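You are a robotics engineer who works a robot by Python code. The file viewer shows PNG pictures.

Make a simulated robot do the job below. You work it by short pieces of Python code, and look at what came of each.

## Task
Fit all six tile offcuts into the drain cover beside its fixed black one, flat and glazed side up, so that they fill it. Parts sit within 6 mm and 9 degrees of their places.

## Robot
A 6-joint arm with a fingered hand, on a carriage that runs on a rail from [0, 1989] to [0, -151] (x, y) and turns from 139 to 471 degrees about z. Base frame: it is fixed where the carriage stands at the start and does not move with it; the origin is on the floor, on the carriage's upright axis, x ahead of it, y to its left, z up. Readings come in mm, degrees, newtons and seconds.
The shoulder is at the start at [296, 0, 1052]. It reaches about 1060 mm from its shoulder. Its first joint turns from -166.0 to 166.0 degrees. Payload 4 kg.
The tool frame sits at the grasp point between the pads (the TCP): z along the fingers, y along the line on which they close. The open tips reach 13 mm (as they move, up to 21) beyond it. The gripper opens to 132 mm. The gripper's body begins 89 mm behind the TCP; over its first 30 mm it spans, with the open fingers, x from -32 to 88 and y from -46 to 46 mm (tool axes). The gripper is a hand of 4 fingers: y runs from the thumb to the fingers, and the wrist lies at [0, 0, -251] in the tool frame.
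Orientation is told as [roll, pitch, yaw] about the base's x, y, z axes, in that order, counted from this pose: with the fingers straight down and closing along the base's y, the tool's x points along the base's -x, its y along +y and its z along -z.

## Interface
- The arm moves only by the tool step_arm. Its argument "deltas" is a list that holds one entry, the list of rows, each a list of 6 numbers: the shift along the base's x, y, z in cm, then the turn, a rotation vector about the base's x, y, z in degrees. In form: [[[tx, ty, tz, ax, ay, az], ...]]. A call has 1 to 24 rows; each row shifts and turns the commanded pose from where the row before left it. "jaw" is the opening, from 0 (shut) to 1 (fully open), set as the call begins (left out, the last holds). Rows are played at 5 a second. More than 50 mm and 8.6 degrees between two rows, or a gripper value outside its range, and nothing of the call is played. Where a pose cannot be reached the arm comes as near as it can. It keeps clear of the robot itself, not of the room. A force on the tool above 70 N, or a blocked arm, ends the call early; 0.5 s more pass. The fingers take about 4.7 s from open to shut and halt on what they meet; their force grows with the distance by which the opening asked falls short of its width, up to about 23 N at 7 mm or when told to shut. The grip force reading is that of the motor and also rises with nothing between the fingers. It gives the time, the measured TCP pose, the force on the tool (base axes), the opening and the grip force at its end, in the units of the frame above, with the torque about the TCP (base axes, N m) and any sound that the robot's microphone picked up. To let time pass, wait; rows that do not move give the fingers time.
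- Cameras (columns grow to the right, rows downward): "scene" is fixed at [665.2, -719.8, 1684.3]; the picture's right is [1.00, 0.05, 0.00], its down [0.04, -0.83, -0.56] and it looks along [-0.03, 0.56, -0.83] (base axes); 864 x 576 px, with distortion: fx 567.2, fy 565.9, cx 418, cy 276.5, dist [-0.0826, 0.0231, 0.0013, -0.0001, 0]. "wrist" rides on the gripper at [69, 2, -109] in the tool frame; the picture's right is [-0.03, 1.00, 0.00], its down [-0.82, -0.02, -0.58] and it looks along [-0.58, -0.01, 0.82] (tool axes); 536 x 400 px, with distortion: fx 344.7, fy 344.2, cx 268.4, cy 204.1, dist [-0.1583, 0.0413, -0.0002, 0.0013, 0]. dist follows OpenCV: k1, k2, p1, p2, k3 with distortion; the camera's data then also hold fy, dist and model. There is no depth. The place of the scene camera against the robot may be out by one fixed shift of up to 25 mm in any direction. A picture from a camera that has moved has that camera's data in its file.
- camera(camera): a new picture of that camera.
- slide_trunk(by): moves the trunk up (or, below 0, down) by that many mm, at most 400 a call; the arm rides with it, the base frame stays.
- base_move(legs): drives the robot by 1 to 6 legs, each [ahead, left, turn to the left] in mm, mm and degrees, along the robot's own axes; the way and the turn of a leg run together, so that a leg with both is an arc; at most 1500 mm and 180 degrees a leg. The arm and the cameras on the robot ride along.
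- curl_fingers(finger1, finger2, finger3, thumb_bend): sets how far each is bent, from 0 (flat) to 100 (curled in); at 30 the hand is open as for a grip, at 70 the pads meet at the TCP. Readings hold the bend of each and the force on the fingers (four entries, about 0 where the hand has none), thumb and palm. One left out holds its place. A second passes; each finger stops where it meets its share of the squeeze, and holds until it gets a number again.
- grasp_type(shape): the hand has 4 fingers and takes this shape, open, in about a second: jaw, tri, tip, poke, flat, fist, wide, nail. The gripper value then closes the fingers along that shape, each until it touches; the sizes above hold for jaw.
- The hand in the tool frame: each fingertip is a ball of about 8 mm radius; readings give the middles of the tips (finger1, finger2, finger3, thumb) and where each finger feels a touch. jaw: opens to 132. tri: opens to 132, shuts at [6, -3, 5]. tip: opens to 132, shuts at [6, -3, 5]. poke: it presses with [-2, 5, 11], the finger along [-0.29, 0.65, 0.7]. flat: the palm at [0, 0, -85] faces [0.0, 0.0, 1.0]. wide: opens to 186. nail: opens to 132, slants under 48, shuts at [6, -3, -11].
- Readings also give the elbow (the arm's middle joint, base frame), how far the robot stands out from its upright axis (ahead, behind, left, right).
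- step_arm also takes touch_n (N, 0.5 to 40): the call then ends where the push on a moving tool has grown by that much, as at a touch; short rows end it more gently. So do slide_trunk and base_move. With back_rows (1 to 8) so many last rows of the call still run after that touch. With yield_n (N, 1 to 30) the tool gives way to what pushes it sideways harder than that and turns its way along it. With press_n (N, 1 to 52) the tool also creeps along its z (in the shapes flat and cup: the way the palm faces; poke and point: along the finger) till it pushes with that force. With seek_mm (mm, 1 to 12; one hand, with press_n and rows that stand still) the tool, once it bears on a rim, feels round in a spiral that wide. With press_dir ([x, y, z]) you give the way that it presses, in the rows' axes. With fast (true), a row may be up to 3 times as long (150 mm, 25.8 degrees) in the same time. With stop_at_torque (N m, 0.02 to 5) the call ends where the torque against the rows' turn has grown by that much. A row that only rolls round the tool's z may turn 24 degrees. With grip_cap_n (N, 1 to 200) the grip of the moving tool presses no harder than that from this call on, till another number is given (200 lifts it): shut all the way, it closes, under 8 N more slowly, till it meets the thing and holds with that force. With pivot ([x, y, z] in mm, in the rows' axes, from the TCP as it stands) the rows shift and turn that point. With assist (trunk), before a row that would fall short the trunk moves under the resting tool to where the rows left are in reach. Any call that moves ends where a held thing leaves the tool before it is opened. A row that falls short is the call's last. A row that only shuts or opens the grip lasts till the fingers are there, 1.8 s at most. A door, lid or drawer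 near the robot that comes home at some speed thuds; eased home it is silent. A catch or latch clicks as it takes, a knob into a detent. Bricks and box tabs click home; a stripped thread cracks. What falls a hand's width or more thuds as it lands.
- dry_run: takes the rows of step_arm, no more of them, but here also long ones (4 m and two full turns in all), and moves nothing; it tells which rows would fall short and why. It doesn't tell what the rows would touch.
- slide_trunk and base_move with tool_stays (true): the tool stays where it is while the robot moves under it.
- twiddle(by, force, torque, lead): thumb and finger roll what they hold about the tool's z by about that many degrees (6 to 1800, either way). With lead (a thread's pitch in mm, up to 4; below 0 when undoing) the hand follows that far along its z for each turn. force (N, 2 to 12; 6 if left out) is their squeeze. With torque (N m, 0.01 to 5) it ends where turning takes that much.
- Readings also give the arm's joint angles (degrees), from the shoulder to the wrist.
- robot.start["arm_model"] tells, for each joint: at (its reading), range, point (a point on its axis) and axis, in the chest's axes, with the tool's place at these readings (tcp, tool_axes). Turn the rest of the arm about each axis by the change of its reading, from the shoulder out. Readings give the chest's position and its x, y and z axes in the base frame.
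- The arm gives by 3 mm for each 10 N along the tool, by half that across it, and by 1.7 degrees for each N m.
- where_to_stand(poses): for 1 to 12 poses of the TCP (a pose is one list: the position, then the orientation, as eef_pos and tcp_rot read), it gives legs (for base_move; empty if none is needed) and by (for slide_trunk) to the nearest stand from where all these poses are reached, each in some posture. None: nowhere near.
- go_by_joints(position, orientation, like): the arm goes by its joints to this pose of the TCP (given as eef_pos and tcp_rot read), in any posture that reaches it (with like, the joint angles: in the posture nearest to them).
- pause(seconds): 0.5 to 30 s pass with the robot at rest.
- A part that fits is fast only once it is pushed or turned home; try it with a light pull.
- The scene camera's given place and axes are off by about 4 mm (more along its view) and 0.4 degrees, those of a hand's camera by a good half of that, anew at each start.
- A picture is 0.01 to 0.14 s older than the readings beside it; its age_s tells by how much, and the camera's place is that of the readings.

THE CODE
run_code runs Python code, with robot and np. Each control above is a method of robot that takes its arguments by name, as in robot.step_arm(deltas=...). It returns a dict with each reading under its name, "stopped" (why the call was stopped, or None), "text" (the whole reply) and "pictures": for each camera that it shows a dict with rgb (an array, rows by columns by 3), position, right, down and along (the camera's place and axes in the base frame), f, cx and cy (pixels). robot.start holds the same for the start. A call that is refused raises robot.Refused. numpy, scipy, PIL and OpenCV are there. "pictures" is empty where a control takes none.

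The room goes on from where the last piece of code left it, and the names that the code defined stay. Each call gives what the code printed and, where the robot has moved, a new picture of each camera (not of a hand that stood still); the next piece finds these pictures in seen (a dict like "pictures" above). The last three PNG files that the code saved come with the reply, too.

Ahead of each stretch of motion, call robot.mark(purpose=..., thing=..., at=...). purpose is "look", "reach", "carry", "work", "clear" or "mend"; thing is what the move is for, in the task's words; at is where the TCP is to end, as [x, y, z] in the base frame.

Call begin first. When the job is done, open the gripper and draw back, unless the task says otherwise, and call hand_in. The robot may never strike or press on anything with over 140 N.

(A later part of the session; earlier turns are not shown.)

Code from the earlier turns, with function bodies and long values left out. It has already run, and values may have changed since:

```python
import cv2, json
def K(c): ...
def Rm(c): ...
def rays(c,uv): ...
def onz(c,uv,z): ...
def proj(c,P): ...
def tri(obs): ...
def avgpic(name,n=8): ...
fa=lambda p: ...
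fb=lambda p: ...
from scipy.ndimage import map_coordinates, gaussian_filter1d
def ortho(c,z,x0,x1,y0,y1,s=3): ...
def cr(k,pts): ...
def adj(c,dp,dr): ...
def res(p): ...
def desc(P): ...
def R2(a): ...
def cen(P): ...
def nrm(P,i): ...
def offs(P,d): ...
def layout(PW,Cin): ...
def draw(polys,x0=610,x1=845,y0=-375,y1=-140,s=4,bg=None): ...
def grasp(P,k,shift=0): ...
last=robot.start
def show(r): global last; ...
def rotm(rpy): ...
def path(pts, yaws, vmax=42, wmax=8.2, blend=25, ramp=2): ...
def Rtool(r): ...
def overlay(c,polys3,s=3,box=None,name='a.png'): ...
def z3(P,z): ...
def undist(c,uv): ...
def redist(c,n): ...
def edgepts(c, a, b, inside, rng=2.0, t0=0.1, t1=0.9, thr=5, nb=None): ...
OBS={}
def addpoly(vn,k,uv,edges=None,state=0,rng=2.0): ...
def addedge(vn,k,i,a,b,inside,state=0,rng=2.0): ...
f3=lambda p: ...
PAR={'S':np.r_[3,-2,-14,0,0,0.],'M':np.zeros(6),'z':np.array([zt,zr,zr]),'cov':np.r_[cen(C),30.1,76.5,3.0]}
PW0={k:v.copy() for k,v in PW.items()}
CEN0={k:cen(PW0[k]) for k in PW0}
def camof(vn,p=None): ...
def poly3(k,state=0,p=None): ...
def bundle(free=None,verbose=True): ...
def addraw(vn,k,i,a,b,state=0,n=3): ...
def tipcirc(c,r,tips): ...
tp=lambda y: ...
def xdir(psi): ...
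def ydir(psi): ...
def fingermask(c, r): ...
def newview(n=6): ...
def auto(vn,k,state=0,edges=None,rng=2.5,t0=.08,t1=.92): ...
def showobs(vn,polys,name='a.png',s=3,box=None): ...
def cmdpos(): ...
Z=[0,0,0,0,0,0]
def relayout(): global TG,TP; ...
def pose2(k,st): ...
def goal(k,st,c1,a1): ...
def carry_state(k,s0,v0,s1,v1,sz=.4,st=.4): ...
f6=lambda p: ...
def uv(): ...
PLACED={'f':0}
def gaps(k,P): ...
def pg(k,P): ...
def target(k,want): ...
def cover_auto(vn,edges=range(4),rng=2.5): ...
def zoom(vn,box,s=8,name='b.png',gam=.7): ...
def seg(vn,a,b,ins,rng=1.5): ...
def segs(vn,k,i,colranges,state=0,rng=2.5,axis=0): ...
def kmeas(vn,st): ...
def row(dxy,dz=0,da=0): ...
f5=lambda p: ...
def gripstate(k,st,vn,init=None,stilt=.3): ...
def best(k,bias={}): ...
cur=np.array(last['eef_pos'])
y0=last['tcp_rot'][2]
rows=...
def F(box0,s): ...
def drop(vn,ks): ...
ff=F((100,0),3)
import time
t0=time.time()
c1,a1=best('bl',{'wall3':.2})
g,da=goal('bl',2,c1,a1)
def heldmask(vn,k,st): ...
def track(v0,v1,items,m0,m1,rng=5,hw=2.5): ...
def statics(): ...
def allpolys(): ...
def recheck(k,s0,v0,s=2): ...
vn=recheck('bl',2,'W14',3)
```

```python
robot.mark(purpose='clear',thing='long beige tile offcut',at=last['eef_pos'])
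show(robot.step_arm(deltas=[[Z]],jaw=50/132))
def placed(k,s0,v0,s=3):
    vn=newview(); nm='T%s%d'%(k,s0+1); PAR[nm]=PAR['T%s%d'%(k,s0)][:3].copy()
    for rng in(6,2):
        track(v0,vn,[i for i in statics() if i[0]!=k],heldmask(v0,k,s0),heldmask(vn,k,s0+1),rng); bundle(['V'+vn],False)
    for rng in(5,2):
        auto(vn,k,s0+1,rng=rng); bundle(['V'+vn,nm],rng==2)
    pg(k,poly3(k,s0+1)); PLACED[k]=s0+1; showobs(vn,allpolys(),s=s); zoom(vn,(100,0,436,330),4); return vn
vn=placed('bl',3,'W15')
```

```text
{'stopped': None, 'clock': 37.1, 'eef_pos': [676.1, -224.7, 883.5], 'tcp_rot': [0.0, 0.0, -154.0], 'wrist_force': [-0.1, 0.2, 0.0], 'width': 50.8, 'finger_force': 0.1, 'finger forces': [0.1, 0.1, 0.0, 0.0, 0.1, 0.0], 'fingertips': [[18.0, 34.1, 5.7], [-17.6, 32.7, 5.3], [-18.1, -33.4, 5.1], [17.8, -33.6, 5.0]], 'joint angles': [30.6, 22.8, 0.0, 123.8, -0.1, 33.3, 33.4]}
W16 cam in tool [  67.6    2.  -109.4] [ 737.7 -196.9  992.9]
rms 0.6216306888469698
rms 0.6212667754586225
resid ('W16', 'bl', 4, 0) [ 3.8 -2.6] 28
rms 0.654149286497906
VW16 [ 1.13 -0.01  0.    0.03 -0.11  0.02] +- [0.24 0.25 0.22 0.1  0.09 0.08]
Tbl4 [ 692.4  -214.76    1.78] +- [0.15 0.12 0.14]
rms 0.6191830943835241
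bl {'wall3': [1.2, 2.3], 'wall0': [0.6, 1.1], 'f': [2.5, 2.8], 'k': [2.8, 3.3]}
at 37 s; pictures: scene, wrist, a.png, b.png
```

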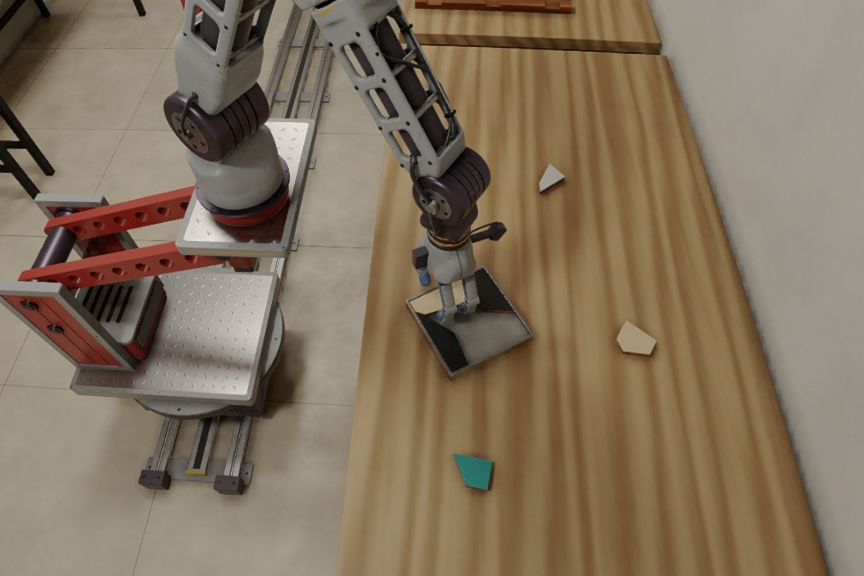

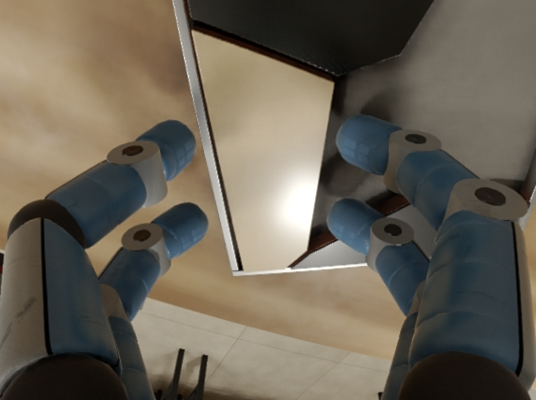

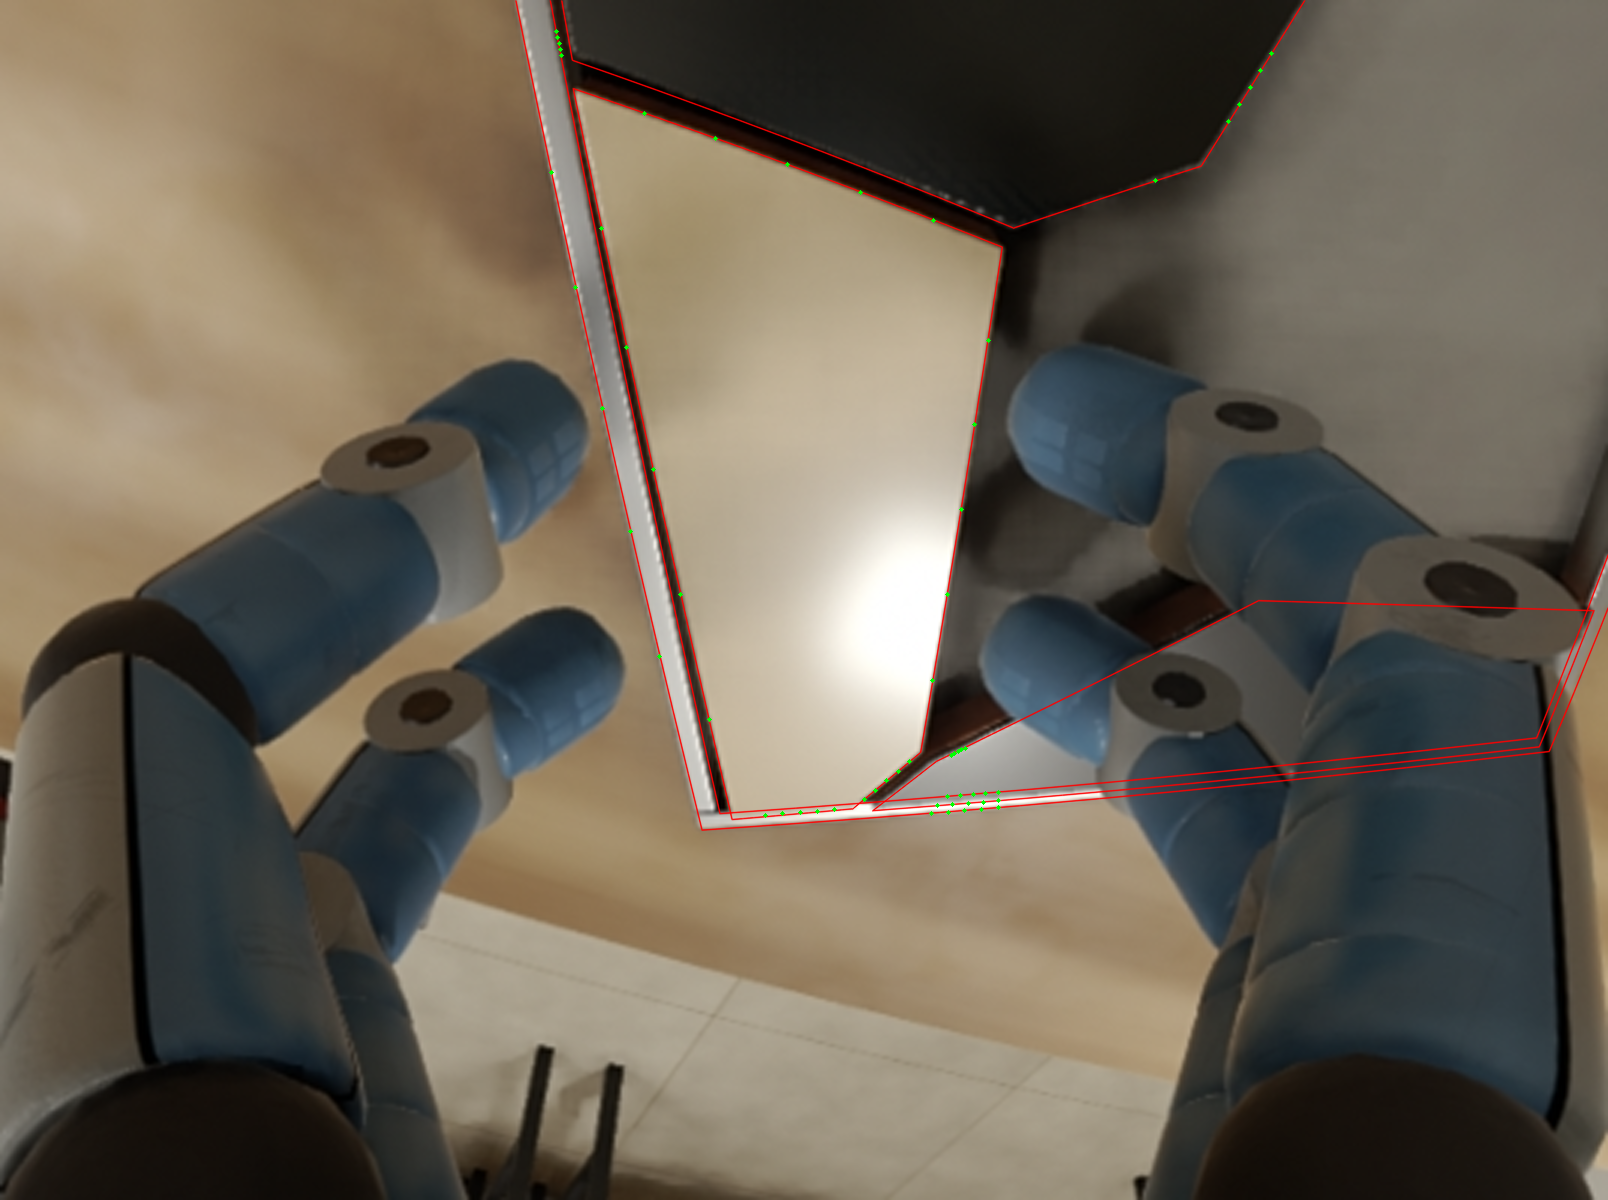

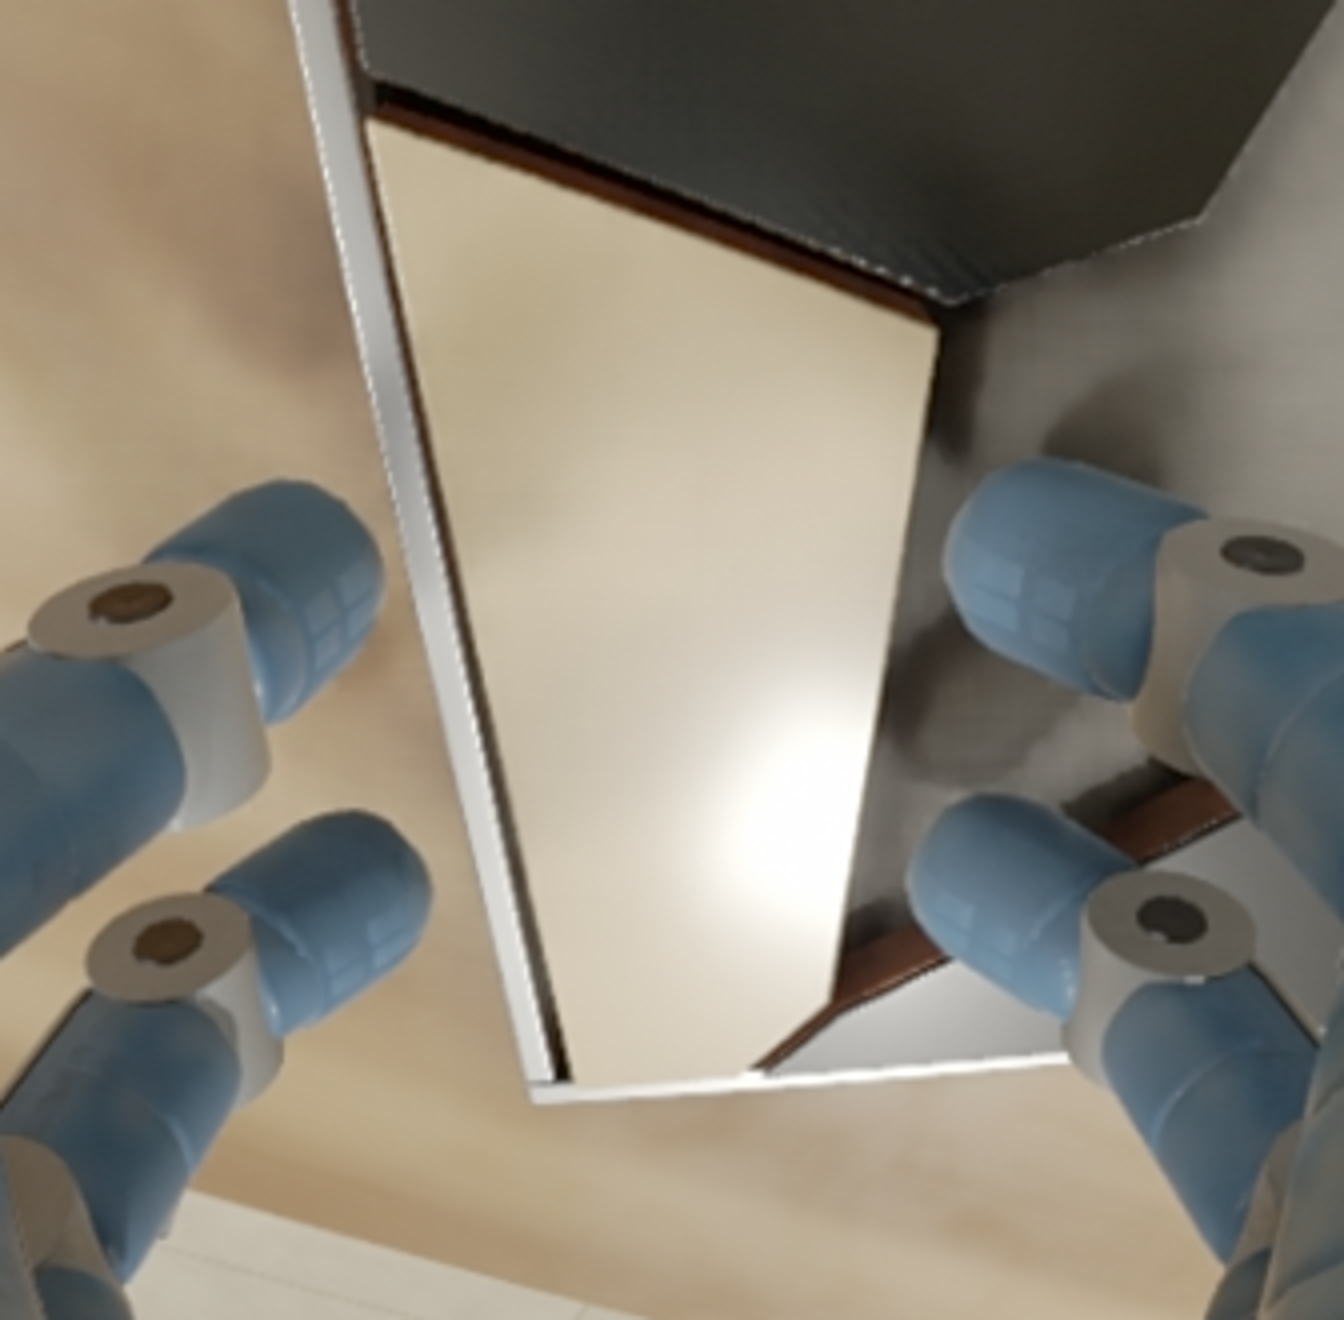

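```python
U_,V_=uv(); p=np.array(last['eef_pos'])
robot.mark(purpose='work',thing='long beige tile offcut',at=np.r_[p[:2]+7.5*V_+2*U_,p[2]-3.5].tolist())
rows=[row(1.6*V_,-1.8),row(1.6*V_,-1.8)]+[row(1.0*V_+.35*U_)]*6
show(robot.step_arm(deltas=[rows],touch_n=2))
vn=placed('bl',4,'W16',2)
m,psi,w,mg=grasp(poly3('w2')[:,:2],'w2'); print(m,psi,w,mg)
for sh in(-18,18): print(grasp(poly3('w2')[:,:2],'w2',sh))
```

```text
{'stopped': "stopped in row 8: the force on the tool changed by as much as was asked; the commanded pose now lies on the row's line, as far along as the tool got", 'clock': 39.2, 'eef_pos': [674.5, -219.0, 880.0], 'tcp_rot': [0.1, 0.1, -154.1], 'wrist_force': [0.5, -2.0, 1.8], 'width': 51.1, 'finger_force': 0.1, 'finger forces': [2.2, 0.0, 0.2, 0.0, 0.0, 0.0], 'fingertips': [[18.0, 34.1, 5.7], [-17.6, 32.7, 5.3], [-18.1, -33.4, 5.1], [17.8, -33.6, 5.0]], 'joint angles': [30.1, 22.8, 0.0, 124.8, -0.1, 32.2, 34.1]}
W17 cam in tool [  67.7    2.3 -107.6] [ 736.2 -191.4  987.7]
rms 0.6125498796716186
rms 0.6133848904099959
rms 0.6148306234575837
VW17 [ 0.72  0.36  0.72  0.07 -0.02 -0.03] +- [0.18 0.24 0.21 0.1  0.08 0.07]
Tbl5 [ 691.9 -213.7    1.4] +- [0.1  0.11 0.15]
rms 0.6151039199599361
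bl {'wall3': [0.2, 0.6], 'wall0': [0.8, 1.1], 'f': [3.1, 3.1], 'k': [4.0, 4.4]}
[873.77575283  60.80365897] -127.5531572301897 30.710735761926145 [45.6 21.4 31.9 27.8]
(array([862.80480295,  46.5334712 ]), np.float64(-127.5531572301897), np.float64(22.086079937621363), array([27.1, 39.9, 50.4,  9.2]))
(array([884.7467027 ,  75.07384673]), np.float64(-127.5531572301897), np.float64(39.33539158623093), array([64.1,  2.9, 13.4, 46.3]))
at 39 s; pictures: scene, wrist, a.png, b.png
```

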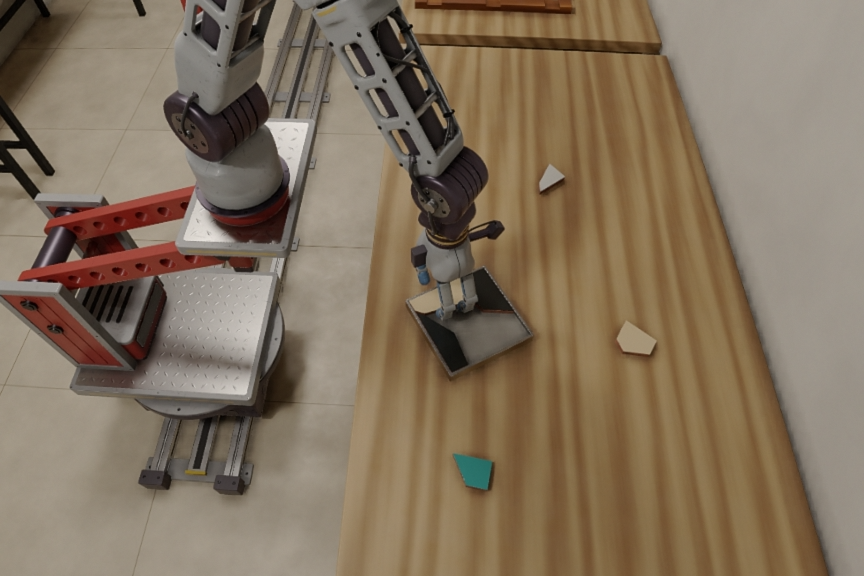

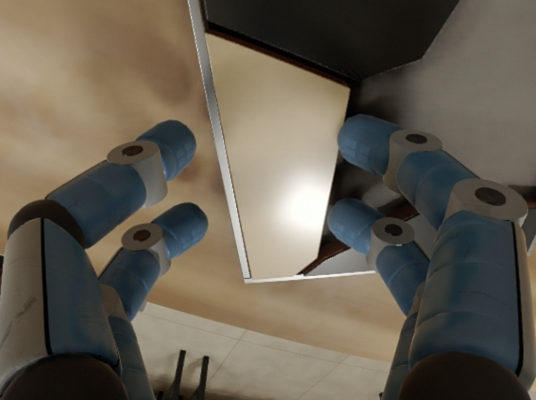

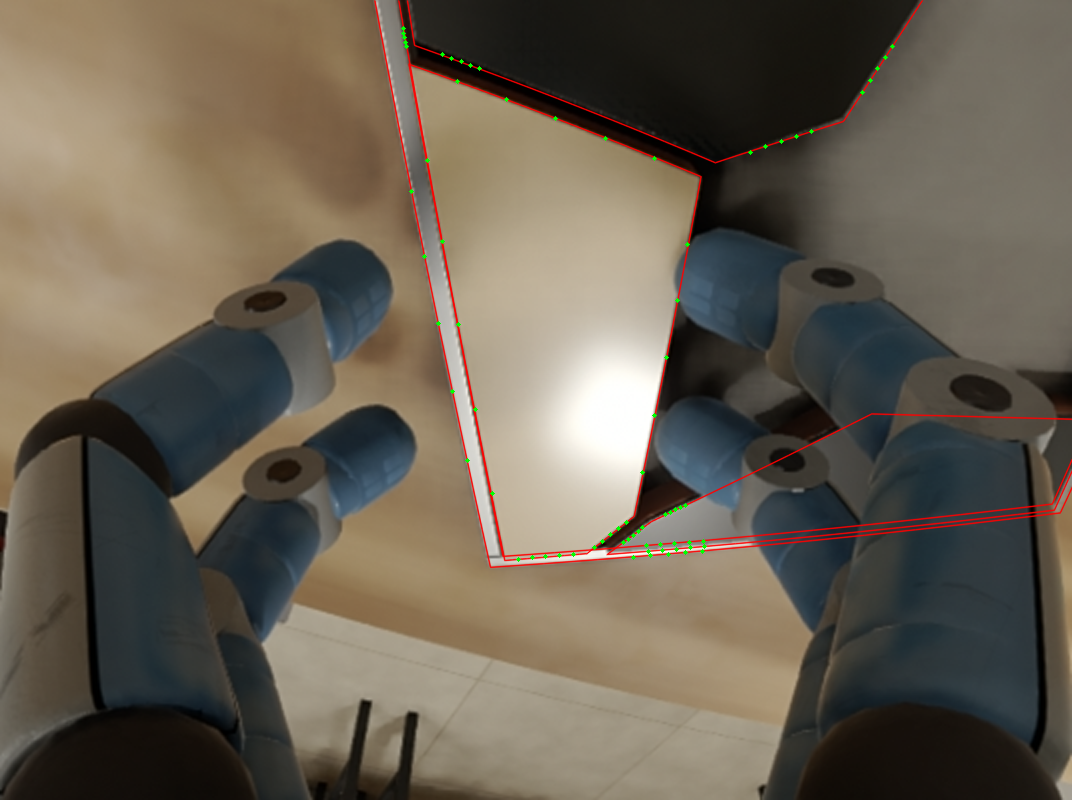

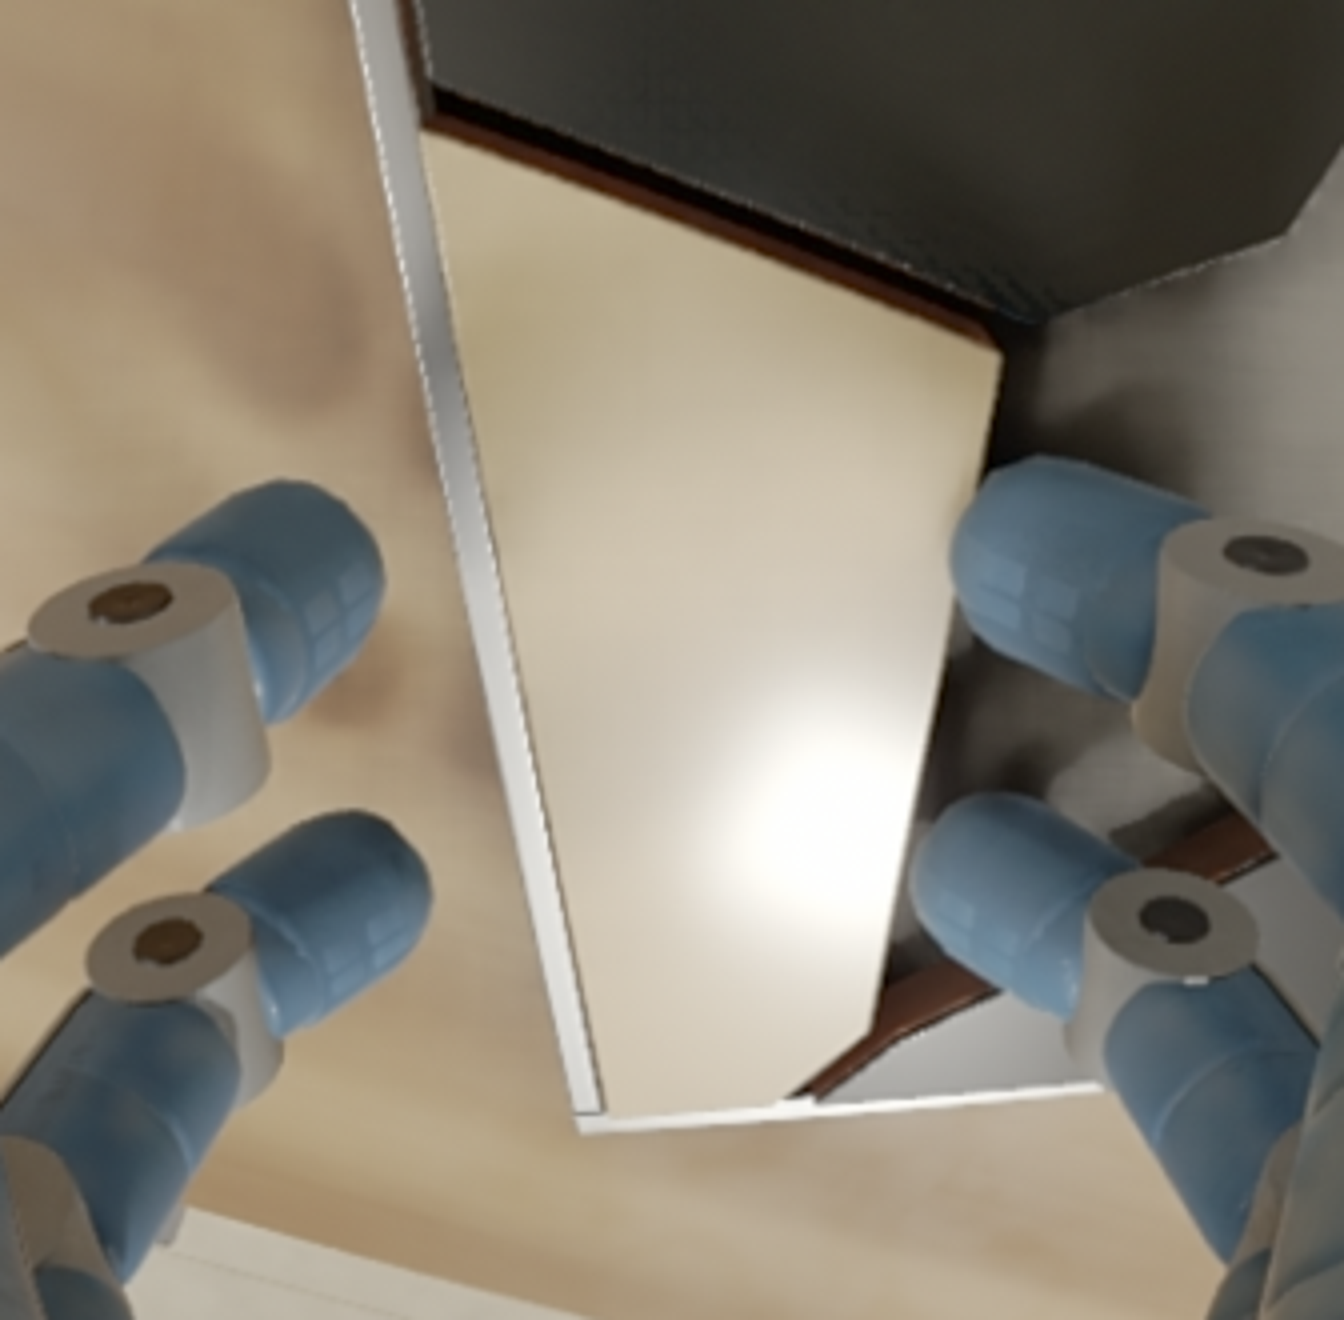

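```python
g=m-18*xdir(psi)
robot.mark(purpose='reach',thing='small white tile offcut',at=[float(g[0]),float(g[1]),864.])
cur=cmdpos(); y0=last['tcp_rot'][2]
rows=[row(-1.5*V_,1)]+path([cur+np.r_[-1.5*V_,1],cur+np.r_[-3*V_,38],[g[0],g[1],912]],[y0,y0,psi],ramp=1,blend=18)
show(robot.step_arm(deltas=[rows],jaw=46/132))
vn=newview(); auto(vn,'w2',rng=5); auto(vn,'w1',rng=4)
for key in [('W12','w2',0,0),('W13','w2',0,0)]: OBS.pop(key,None)
bundle(verbose=False); print(PAR['z'],PAR['cov'],PAR['V'+vn]); print(desc(poly3('w2')[:,:2]))
showobs(vn,allpolys()+[poly3('w1'),poly3('w2')])
```

```text
{'stopped': None, 'clock': 41.9, 'eef_pos': [861.3, 45.9, 911.7], 'tcp_rot': [-0.1, 0.0, -127.4], 'wrist_force': [-0.1, 0.5, -0.6], 'width': 46.1, 'finger_force': 0.1, 'finger forces': [0.1, 0.1, 0.1, 0.0, 0.0, 0.0], 'fingertips': [[18.6, 30.7, 5.5], [-17.8, 31.2, 4.6], [-18.1, -30.7, 5.1], [17.6, -31.4, 4.3]], 'joint angles': [-4.6, 32.8, 0.0, 99.5, 0.1, 47.7, 41.8]}
W18 cam in tool [  67.3    1.6 -108. ] [ 903.6   98.3 1019.7]
resid ('W14', 'co', 0, 1) [2.6 0.8] 1.5
rms 0.6017002355071721
[860.28824537 870.01186889 872.04361321] [ 715.40370729 -261.92634252   30.50092472   75.24454355    3.74471399] [ 0.37259912  0.23575736 -0.13032911  0.04999058 -0.06688666  0.03301429]
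L [66.8 43.9 59.2 22.3] dir [  38.9  129.  -114.5  -89.4] ang [ 51.7  90.   63.5 154.8] A 1746
at 42 s; pictures: scene, wrist, a.png
```

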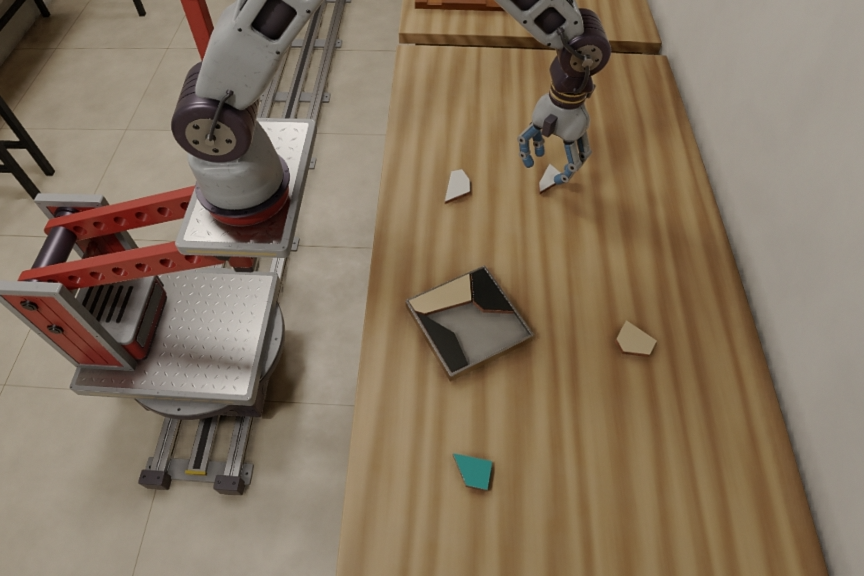

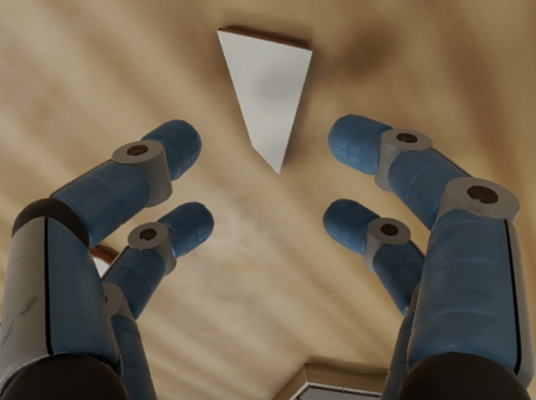

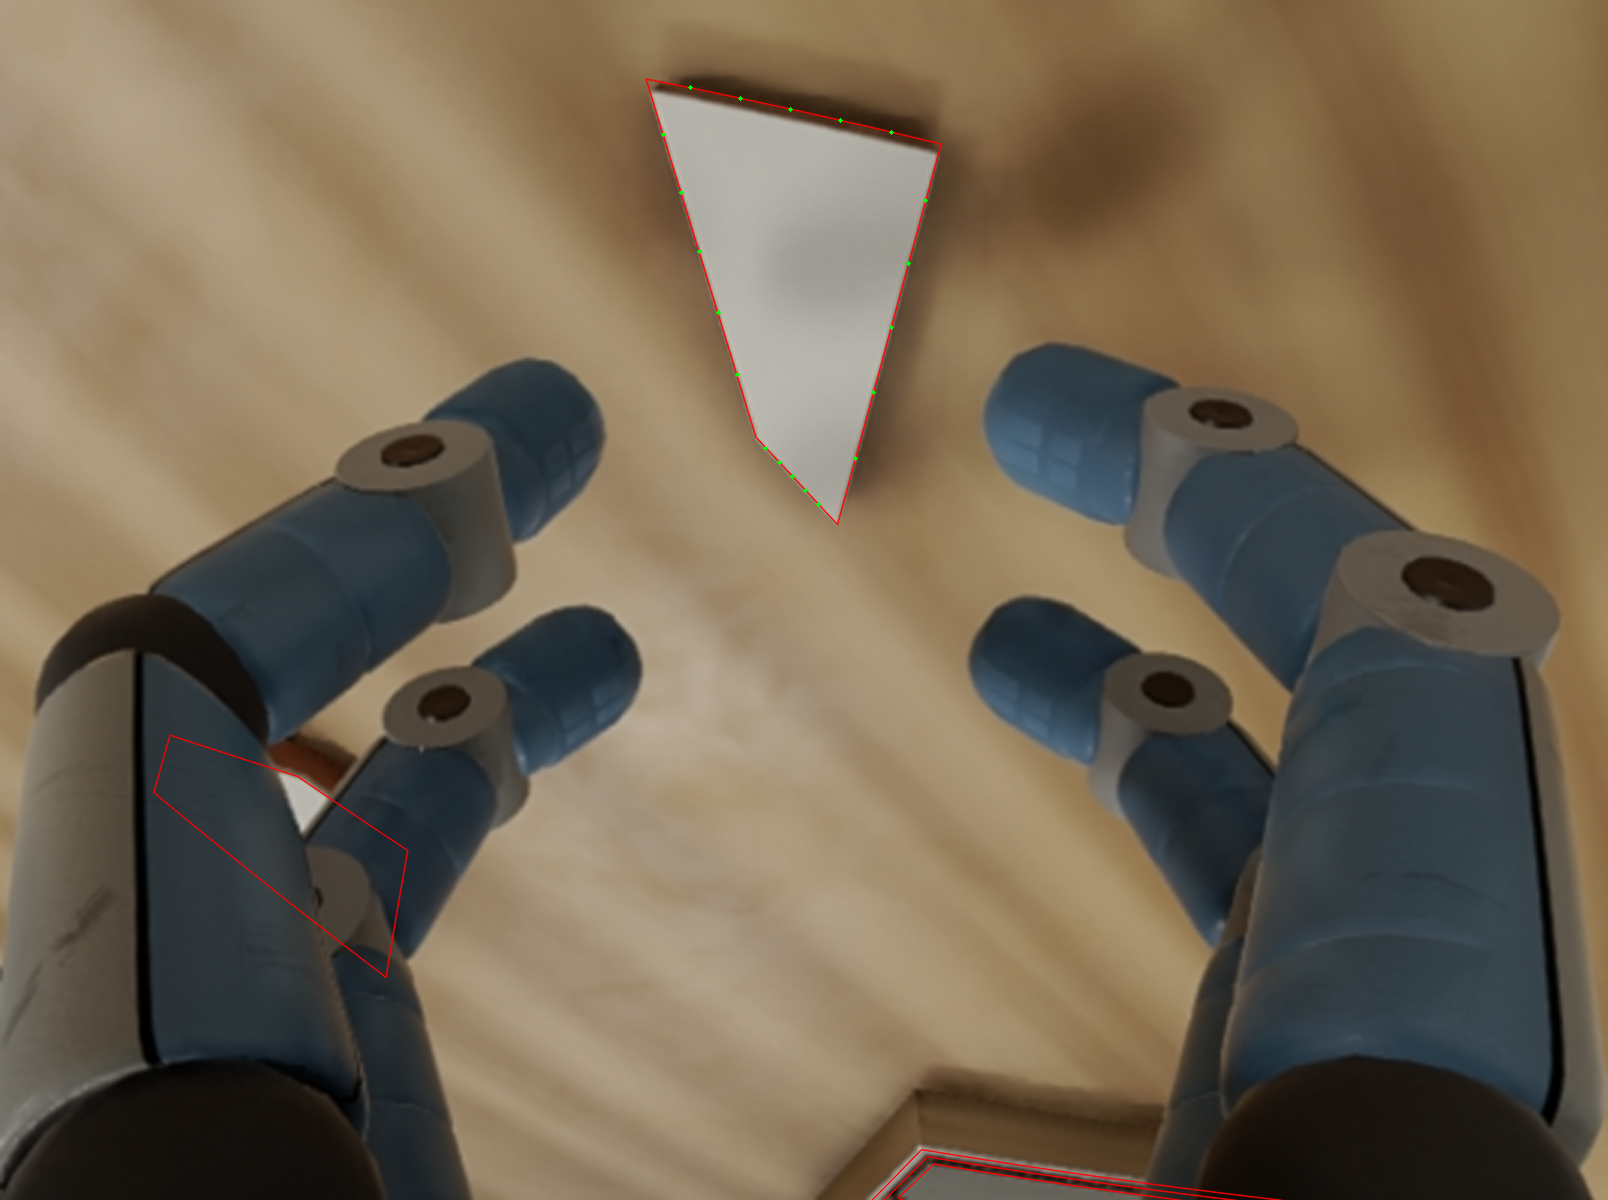

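```python
auto('W18','w2',rng=6); addraw('W18','co',2,f3((921,1147)),f3((1150,1178)),n=8); addraw('W18','co',3,f3((921,1147)),f3((868,1198)),n=3)
bundle(verbose=False); print(PAR['z'],PAR['cov'],PAR['VW18']); print(desc(poly3('w2')[:,:2]))
m,psi,w,mg=grasp(poly3('w2')[:,:2],'w2'); g=m-18*xdir(psi); cp=cmdpos(); print(g,psi,w,cp)
y0=last['tcp_rot'][2]
rows=path([cp,[g[0],g[1],885],[g[0],g[1],867]],[y0,psi,psi],vmax=22,ramp=1)
show(robot.step_arm(deltas=[rows]))
vn=newview(); auto(vn,'w2',rng=8); bundle(['V'+vn,'VW18','Pw2']); showobs(vn,[poly3('w2')],s=3); print(desc(poly3('w2')[:,:2]))
```

```text
resid ('W14', 'co', 0, 1) [2.6 0.8] 1.5
rms 0.61180761556328
[860.29081373 870.01716409 872.03043426] [ 715.44828882 -261.94041455   30.50694677   75.22398274    3.74555144] [ 0.57349111  0.54184787  0.20332593 -0.0703952  -0.0482042   0.00475332]
L [65.7 43.3 57.9 22.3] dir [  38.9  129.  -114.6  -89.4] ang [ 51.7  89.9  63.6 154.8] A 1696
[862.00881764  45.18541778] -127.84127262216487 30.188411337776866 [862.50092674  47.15488232 910.87490531]
{'stopped': None, 'clock': 43.0, 'eef_pos': [862.2, 45.0, 867.3], 'tcp_rot': [0.0, 0.1, -127.8], 'wrist_force': [0.3, -0.3, -0.2], 'width': 46.1, 'finger_force': 0.0, 'finger forces': [0.0, 0.0, 0.0, 0.1, 0.0, 0.1], 'fingertips': [[18.6, 30.7, 5.5], [-17.8, 31.2, 4.6], [-18.1, -30.7, 5.1], [17.6, -31.4, 4.3]], 'joint angles': [-4.5, 36.6, 0.0, 100.9, 0.2, 42.4, 42.2]}
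W19 cam in tool [  69.7    1.5 -108.5] [906.   99.  975.9]
VW19 [-0.92 -0.33 -0.07 -0.02  0.07 -0.01] +- [0.31 0.31 0.37 0.11 0.12 0.1 ]
VW18 [ 0.74  0.78  0.48 -0.05 -0.05 -0.  ] +- [0.32 0.31 0.44 0.08 0.1  0.08]
resid ('W14', 'co', 0, 1) [2.6 0.8] 1.5
rms 0.6059917775349978
L [66.  43.4 58.2 22.2] dir [  38.9  129.  -114.5  -89.4] ang [ 51.6  89.9  63.6 154.9] A 1708
at 43 s; pictures: scene, wrist, a.png
```

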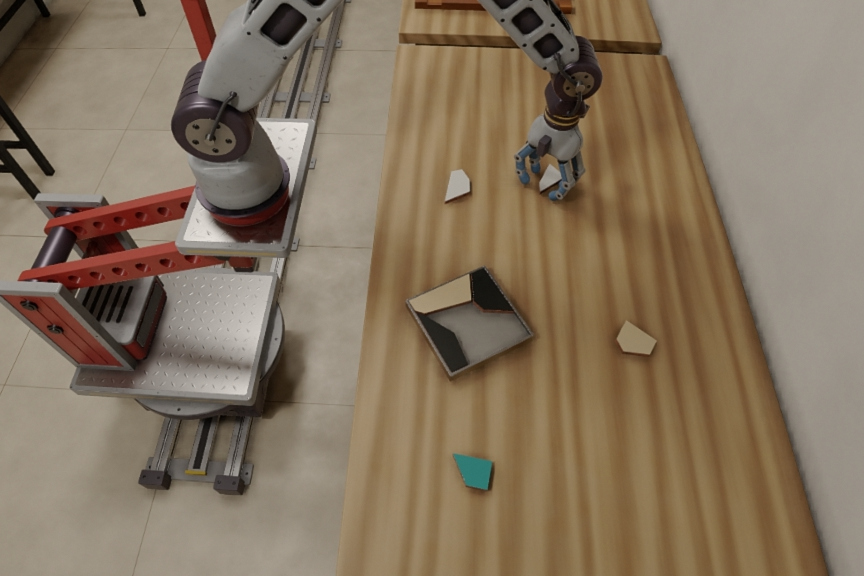

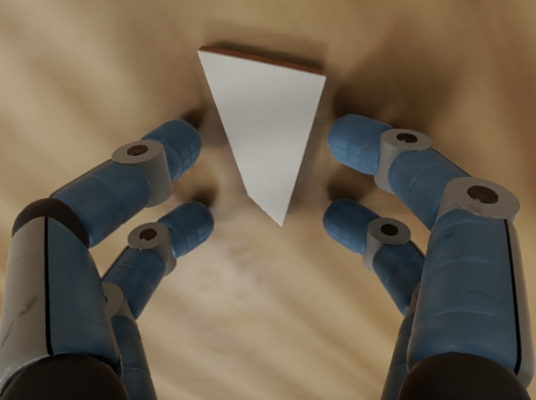

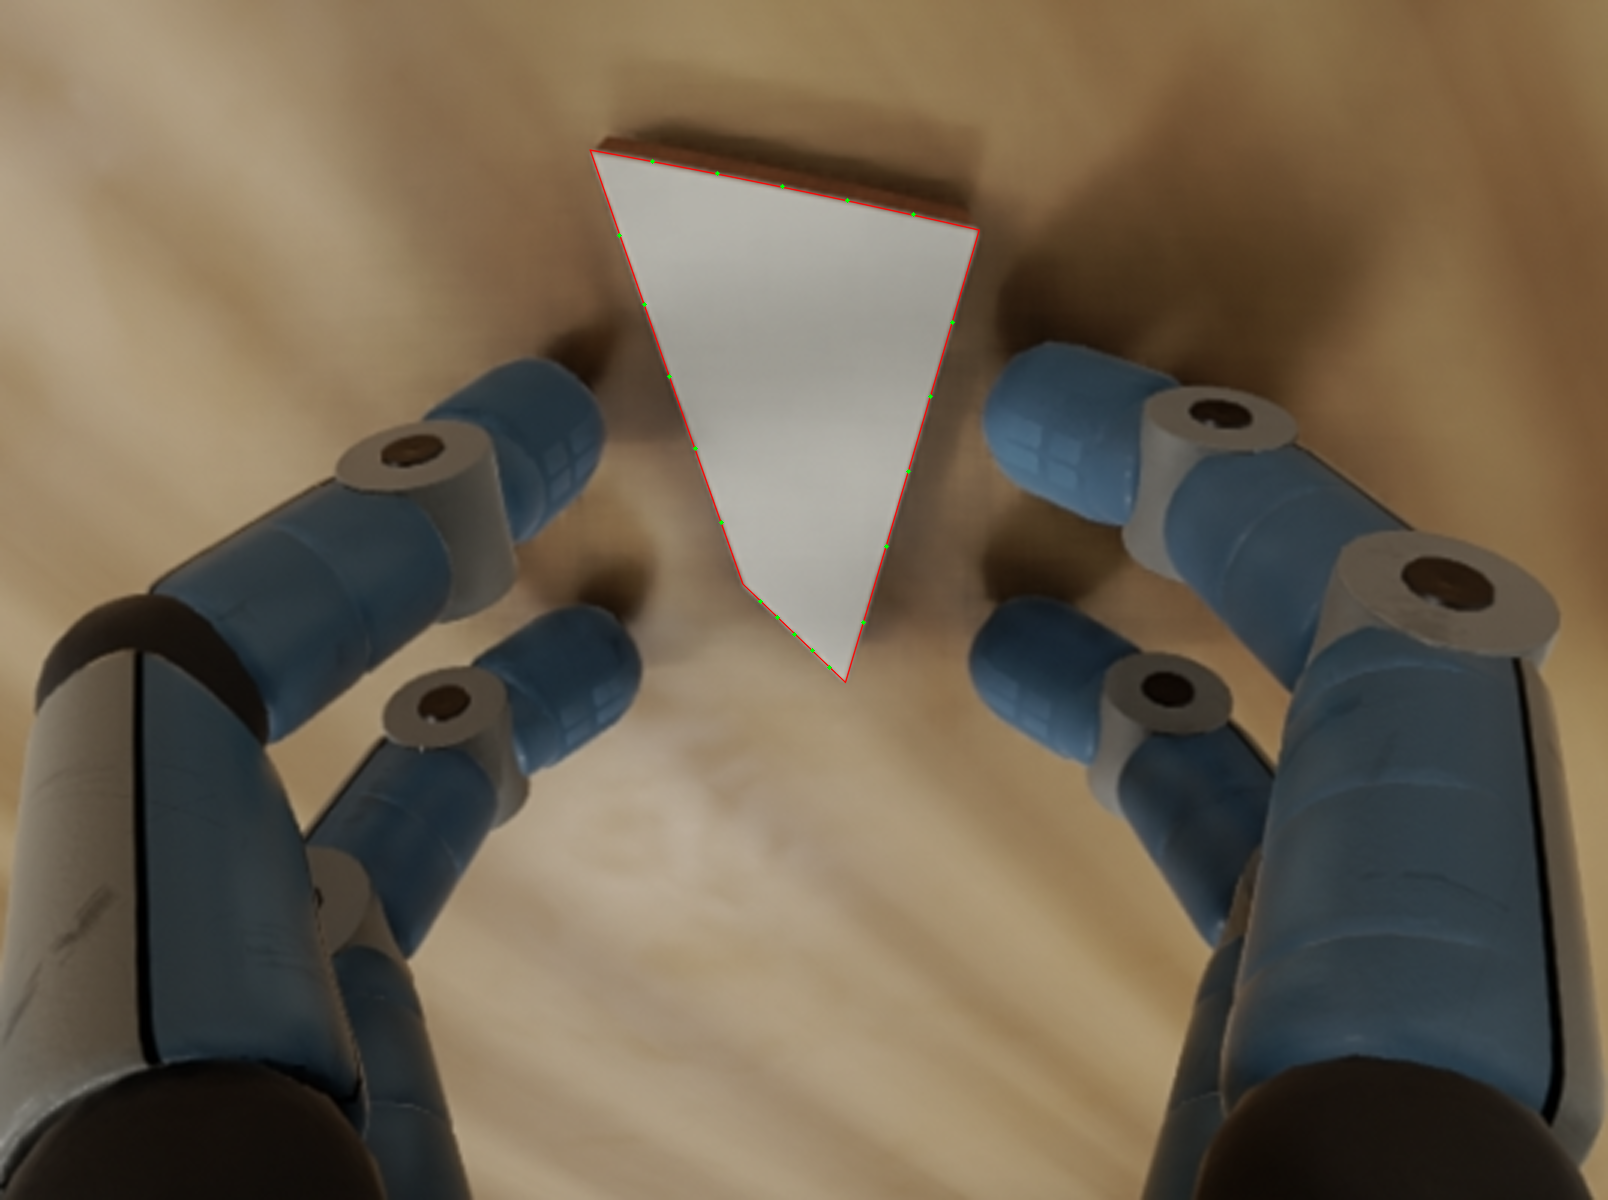

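```python
show(robot.step_arm(deltas=[[Z]*3],press_n=3))
show(robot.curl_fingers(finger1=67,thumb_bend=67)); print(last['text'])
```

```text
{'stopped': None, 'clock': 43.8, 'eef_pos': [862.6, 45.1, 865.1], 'tcp_rot': [0.1, 0.2, -127.8], 'wrist_force': [-0.2, 0.3, 2.4], 'width': 46.6, 'finger_force': 0.0, 'finger forces': [1.7, 0.0, 0.3, 0.0, 0.0, 0.0], 'fingertips': [[18.6, 30.7, 5.5], [-17.8, 31.2, 4.6], [-18.1, -30.7, 5.1], [17.6, -31.4, 4.3]], 'joint angles': [-4.6, 36.8, 0.0, 101.0, 0.2, 42.1, 42.2]}
{'stopped': None, 'clock': 45.0, 'eef_pos': [861.9, 44.9, 865.3], 'tcp_rot': [0.1, 0.1, -127.8], 'wrist_force': [-0.1, 0.5, 3.5], 'width': 28.0, 'finger_force': 4.0, 'finger forces': [5.3, 0.0, 0.0, 0.0, 2.0, 0.0], 'fingertips': [[17.6, 29.4, 5.9], [-17.8, 31.2, 4.6], [-18.1, -30.7, 5.1], [18.4, -13.4, 6.0]], 'joint angles': [-4.6, 36.6, 0.0, 101.1, 0.2, 42.0, 42.2]}
clock: 45.0
eef_pos: [861.9, 44.9, 865.3]
tcp_rot: [0.1, 0.1, -127.8]
wrist_force: [-0.1, 0.5, 3.5]
mean force: [0.31, -0.07, 3.08]
moment: [-0.03, -0.08, 0.01]
width: 28.0
finger_force: 4.0
shape: fingers
bend: [57.0, 56.0, 56.0, 67.0]
finger forces: [5.3, 0.0, 0.0, 0.0, 2.0, 0.0]
fingertips: [[17.6, 29.4, 5.9], [-17.8, 31.2, 4.6], [-18.1, -30.7, 5.1], [18.4, -13.4, 6.0]]
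touch: [[17.6, 26.6, 11.8], -, -, [20.1, -7.6, 6.4]]
joint angles: [-4.6, 36.6, 0.0, 101.1, 0.2, 42.0, 42.2]
elbow: [581.4, 19.3, 1364.6]
trunk travel left (down, up): [-367.0, 261.0]
robot x, y, heading: [0.3, -3.1, 0.1]
stands out: [930.0, 300.0, 2219.0, 381.0]
chest position: [295.2, 1.0, 1051.6]
chest axes: [[1.0, 0.0001, 0.0001], [-0.0001, 1.0, 0.0], [-0.0001, 0.0, 1.0]]
at 45 s; pictures: scene, wrist
```

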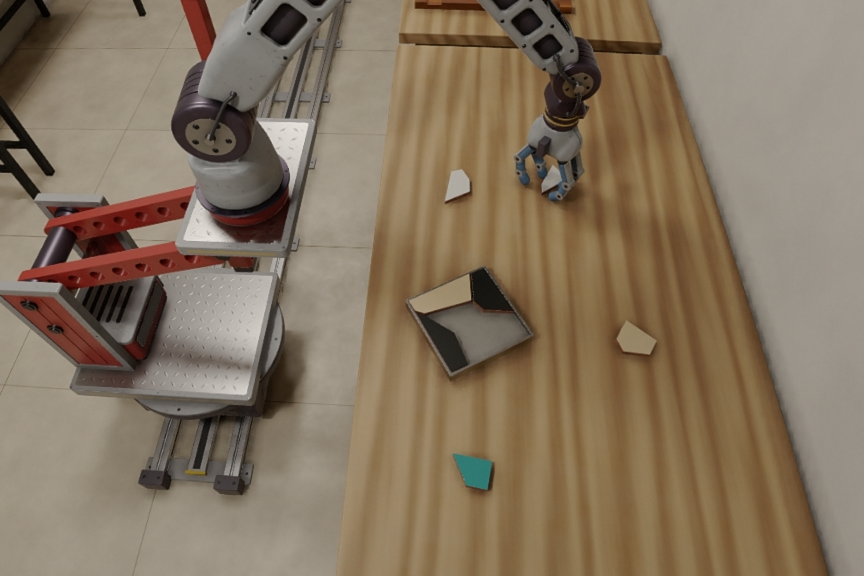

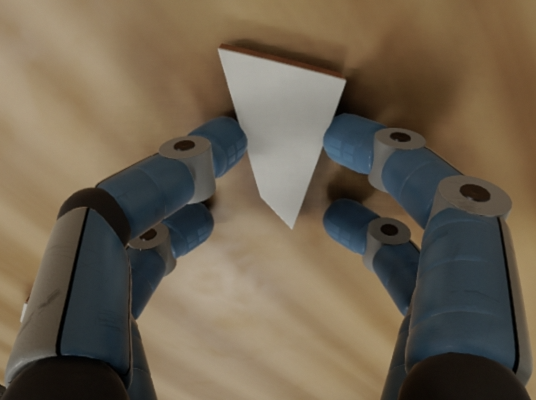

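```python
show(robot.curl_fingers(finger1=67,thumb_bend=74)); print(last['text'])
vn=newview(); gripstate('w2',1,vn,np.r_[CEN0['w2']+6*ydir(-127.8),-1,PAR['z'][0],0,0],1.0); showobs(vn,[poly3('w2',1)],s=2)
```

```text
{'stopped': None, 'clock': 45.9, 'eef_pos': [861.1, 46.6, 866.3], 'tcp_rot': [0.2, 0.2, -127.7], 'wrist_force': [-1.3, 1.6, 4.7], 'width': 26.3, 'finger_force': 7.8, 'finger forces': [10.7, 0.0, 0.0, 0.0, 5.9, 0.1], 'fingertips': [[18.5, 30.3, 6.9], [-17.8, 31.2, 4.6], [-18.1, -30.7, 5.1], [17.6, -10.2, 4.7]], 'joint angles': [-4.6, 36.5, 0.0, 101.3, 0.2, 41.9, 42.2]}
clock: 45.9
eef_pos: [861.1, 46.6, 866.3]
tcp_rot: [0.2, 0.2, -127.7]
wrist_force: [-1.3, 1.6, 4.7]
mean force: [-1.69, 0.88, 5.47]
moment: [-0.02, -0.18, 0.01]
width: 26.3
finger_force: 7.8
shape: fingers
bend: [56.0, 56.0, 56.0, 68.0]
finger forces: [10.7, 0.0, 0.0, 0.0, 5.9, 0.1]
fingertips: [[18.5, 30.3, 6.9], [-17.8, 31.2, 4.6], [-18.1, -30.7, 5.1], [17.6, -10.2, 4.7]]
touch: [[17.6, 28.7, 11.1], -, -, [19.3, -4.8, 5.1]]
joint angles: [-4.6, 36.5, 0.0, 101.3, 0.2, 41.9, 42.2]
elbow: [580.5, 22.2, 1367.4]
trunk travel left (down, up): [-367.0, 261.0]
robot x, y, heading: [0.3, -3.1, 0.1]
stands out: [929.0, 300.0, 2219.0, 381.0]
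chest position: [295.1, 1.0, 1051.7]
chest axes: [[1.0, 0.0, 0.0002], [0.0, 1.0, 0.0], [-0.0002, 0.0, 1.0]]
W20 cam in tool [  69.     1.5 -108.6] [904.  100.2 975.1]
resid ('W14', 'co', 0, 1) [2.6 0.8] 1.5
rms 0.6102970929591955
Tw21 [898.11  71.02  -1.48 860.34   0.89   0.49] +- [0.57 0.58 0.2  0.28 0.76 0.76]
VW20 [-0.   -0.   -0.12 -0.01 -0.01 -0.  ] +- [0.5  0.5  0.4  0.12 0.12 0.12]
resid ('W14', 'co', 0, 1) [2.6 0.8] 1.5
rms 0.6096604644815029
at 46 s; pictures: scene, wrist, a.png
```

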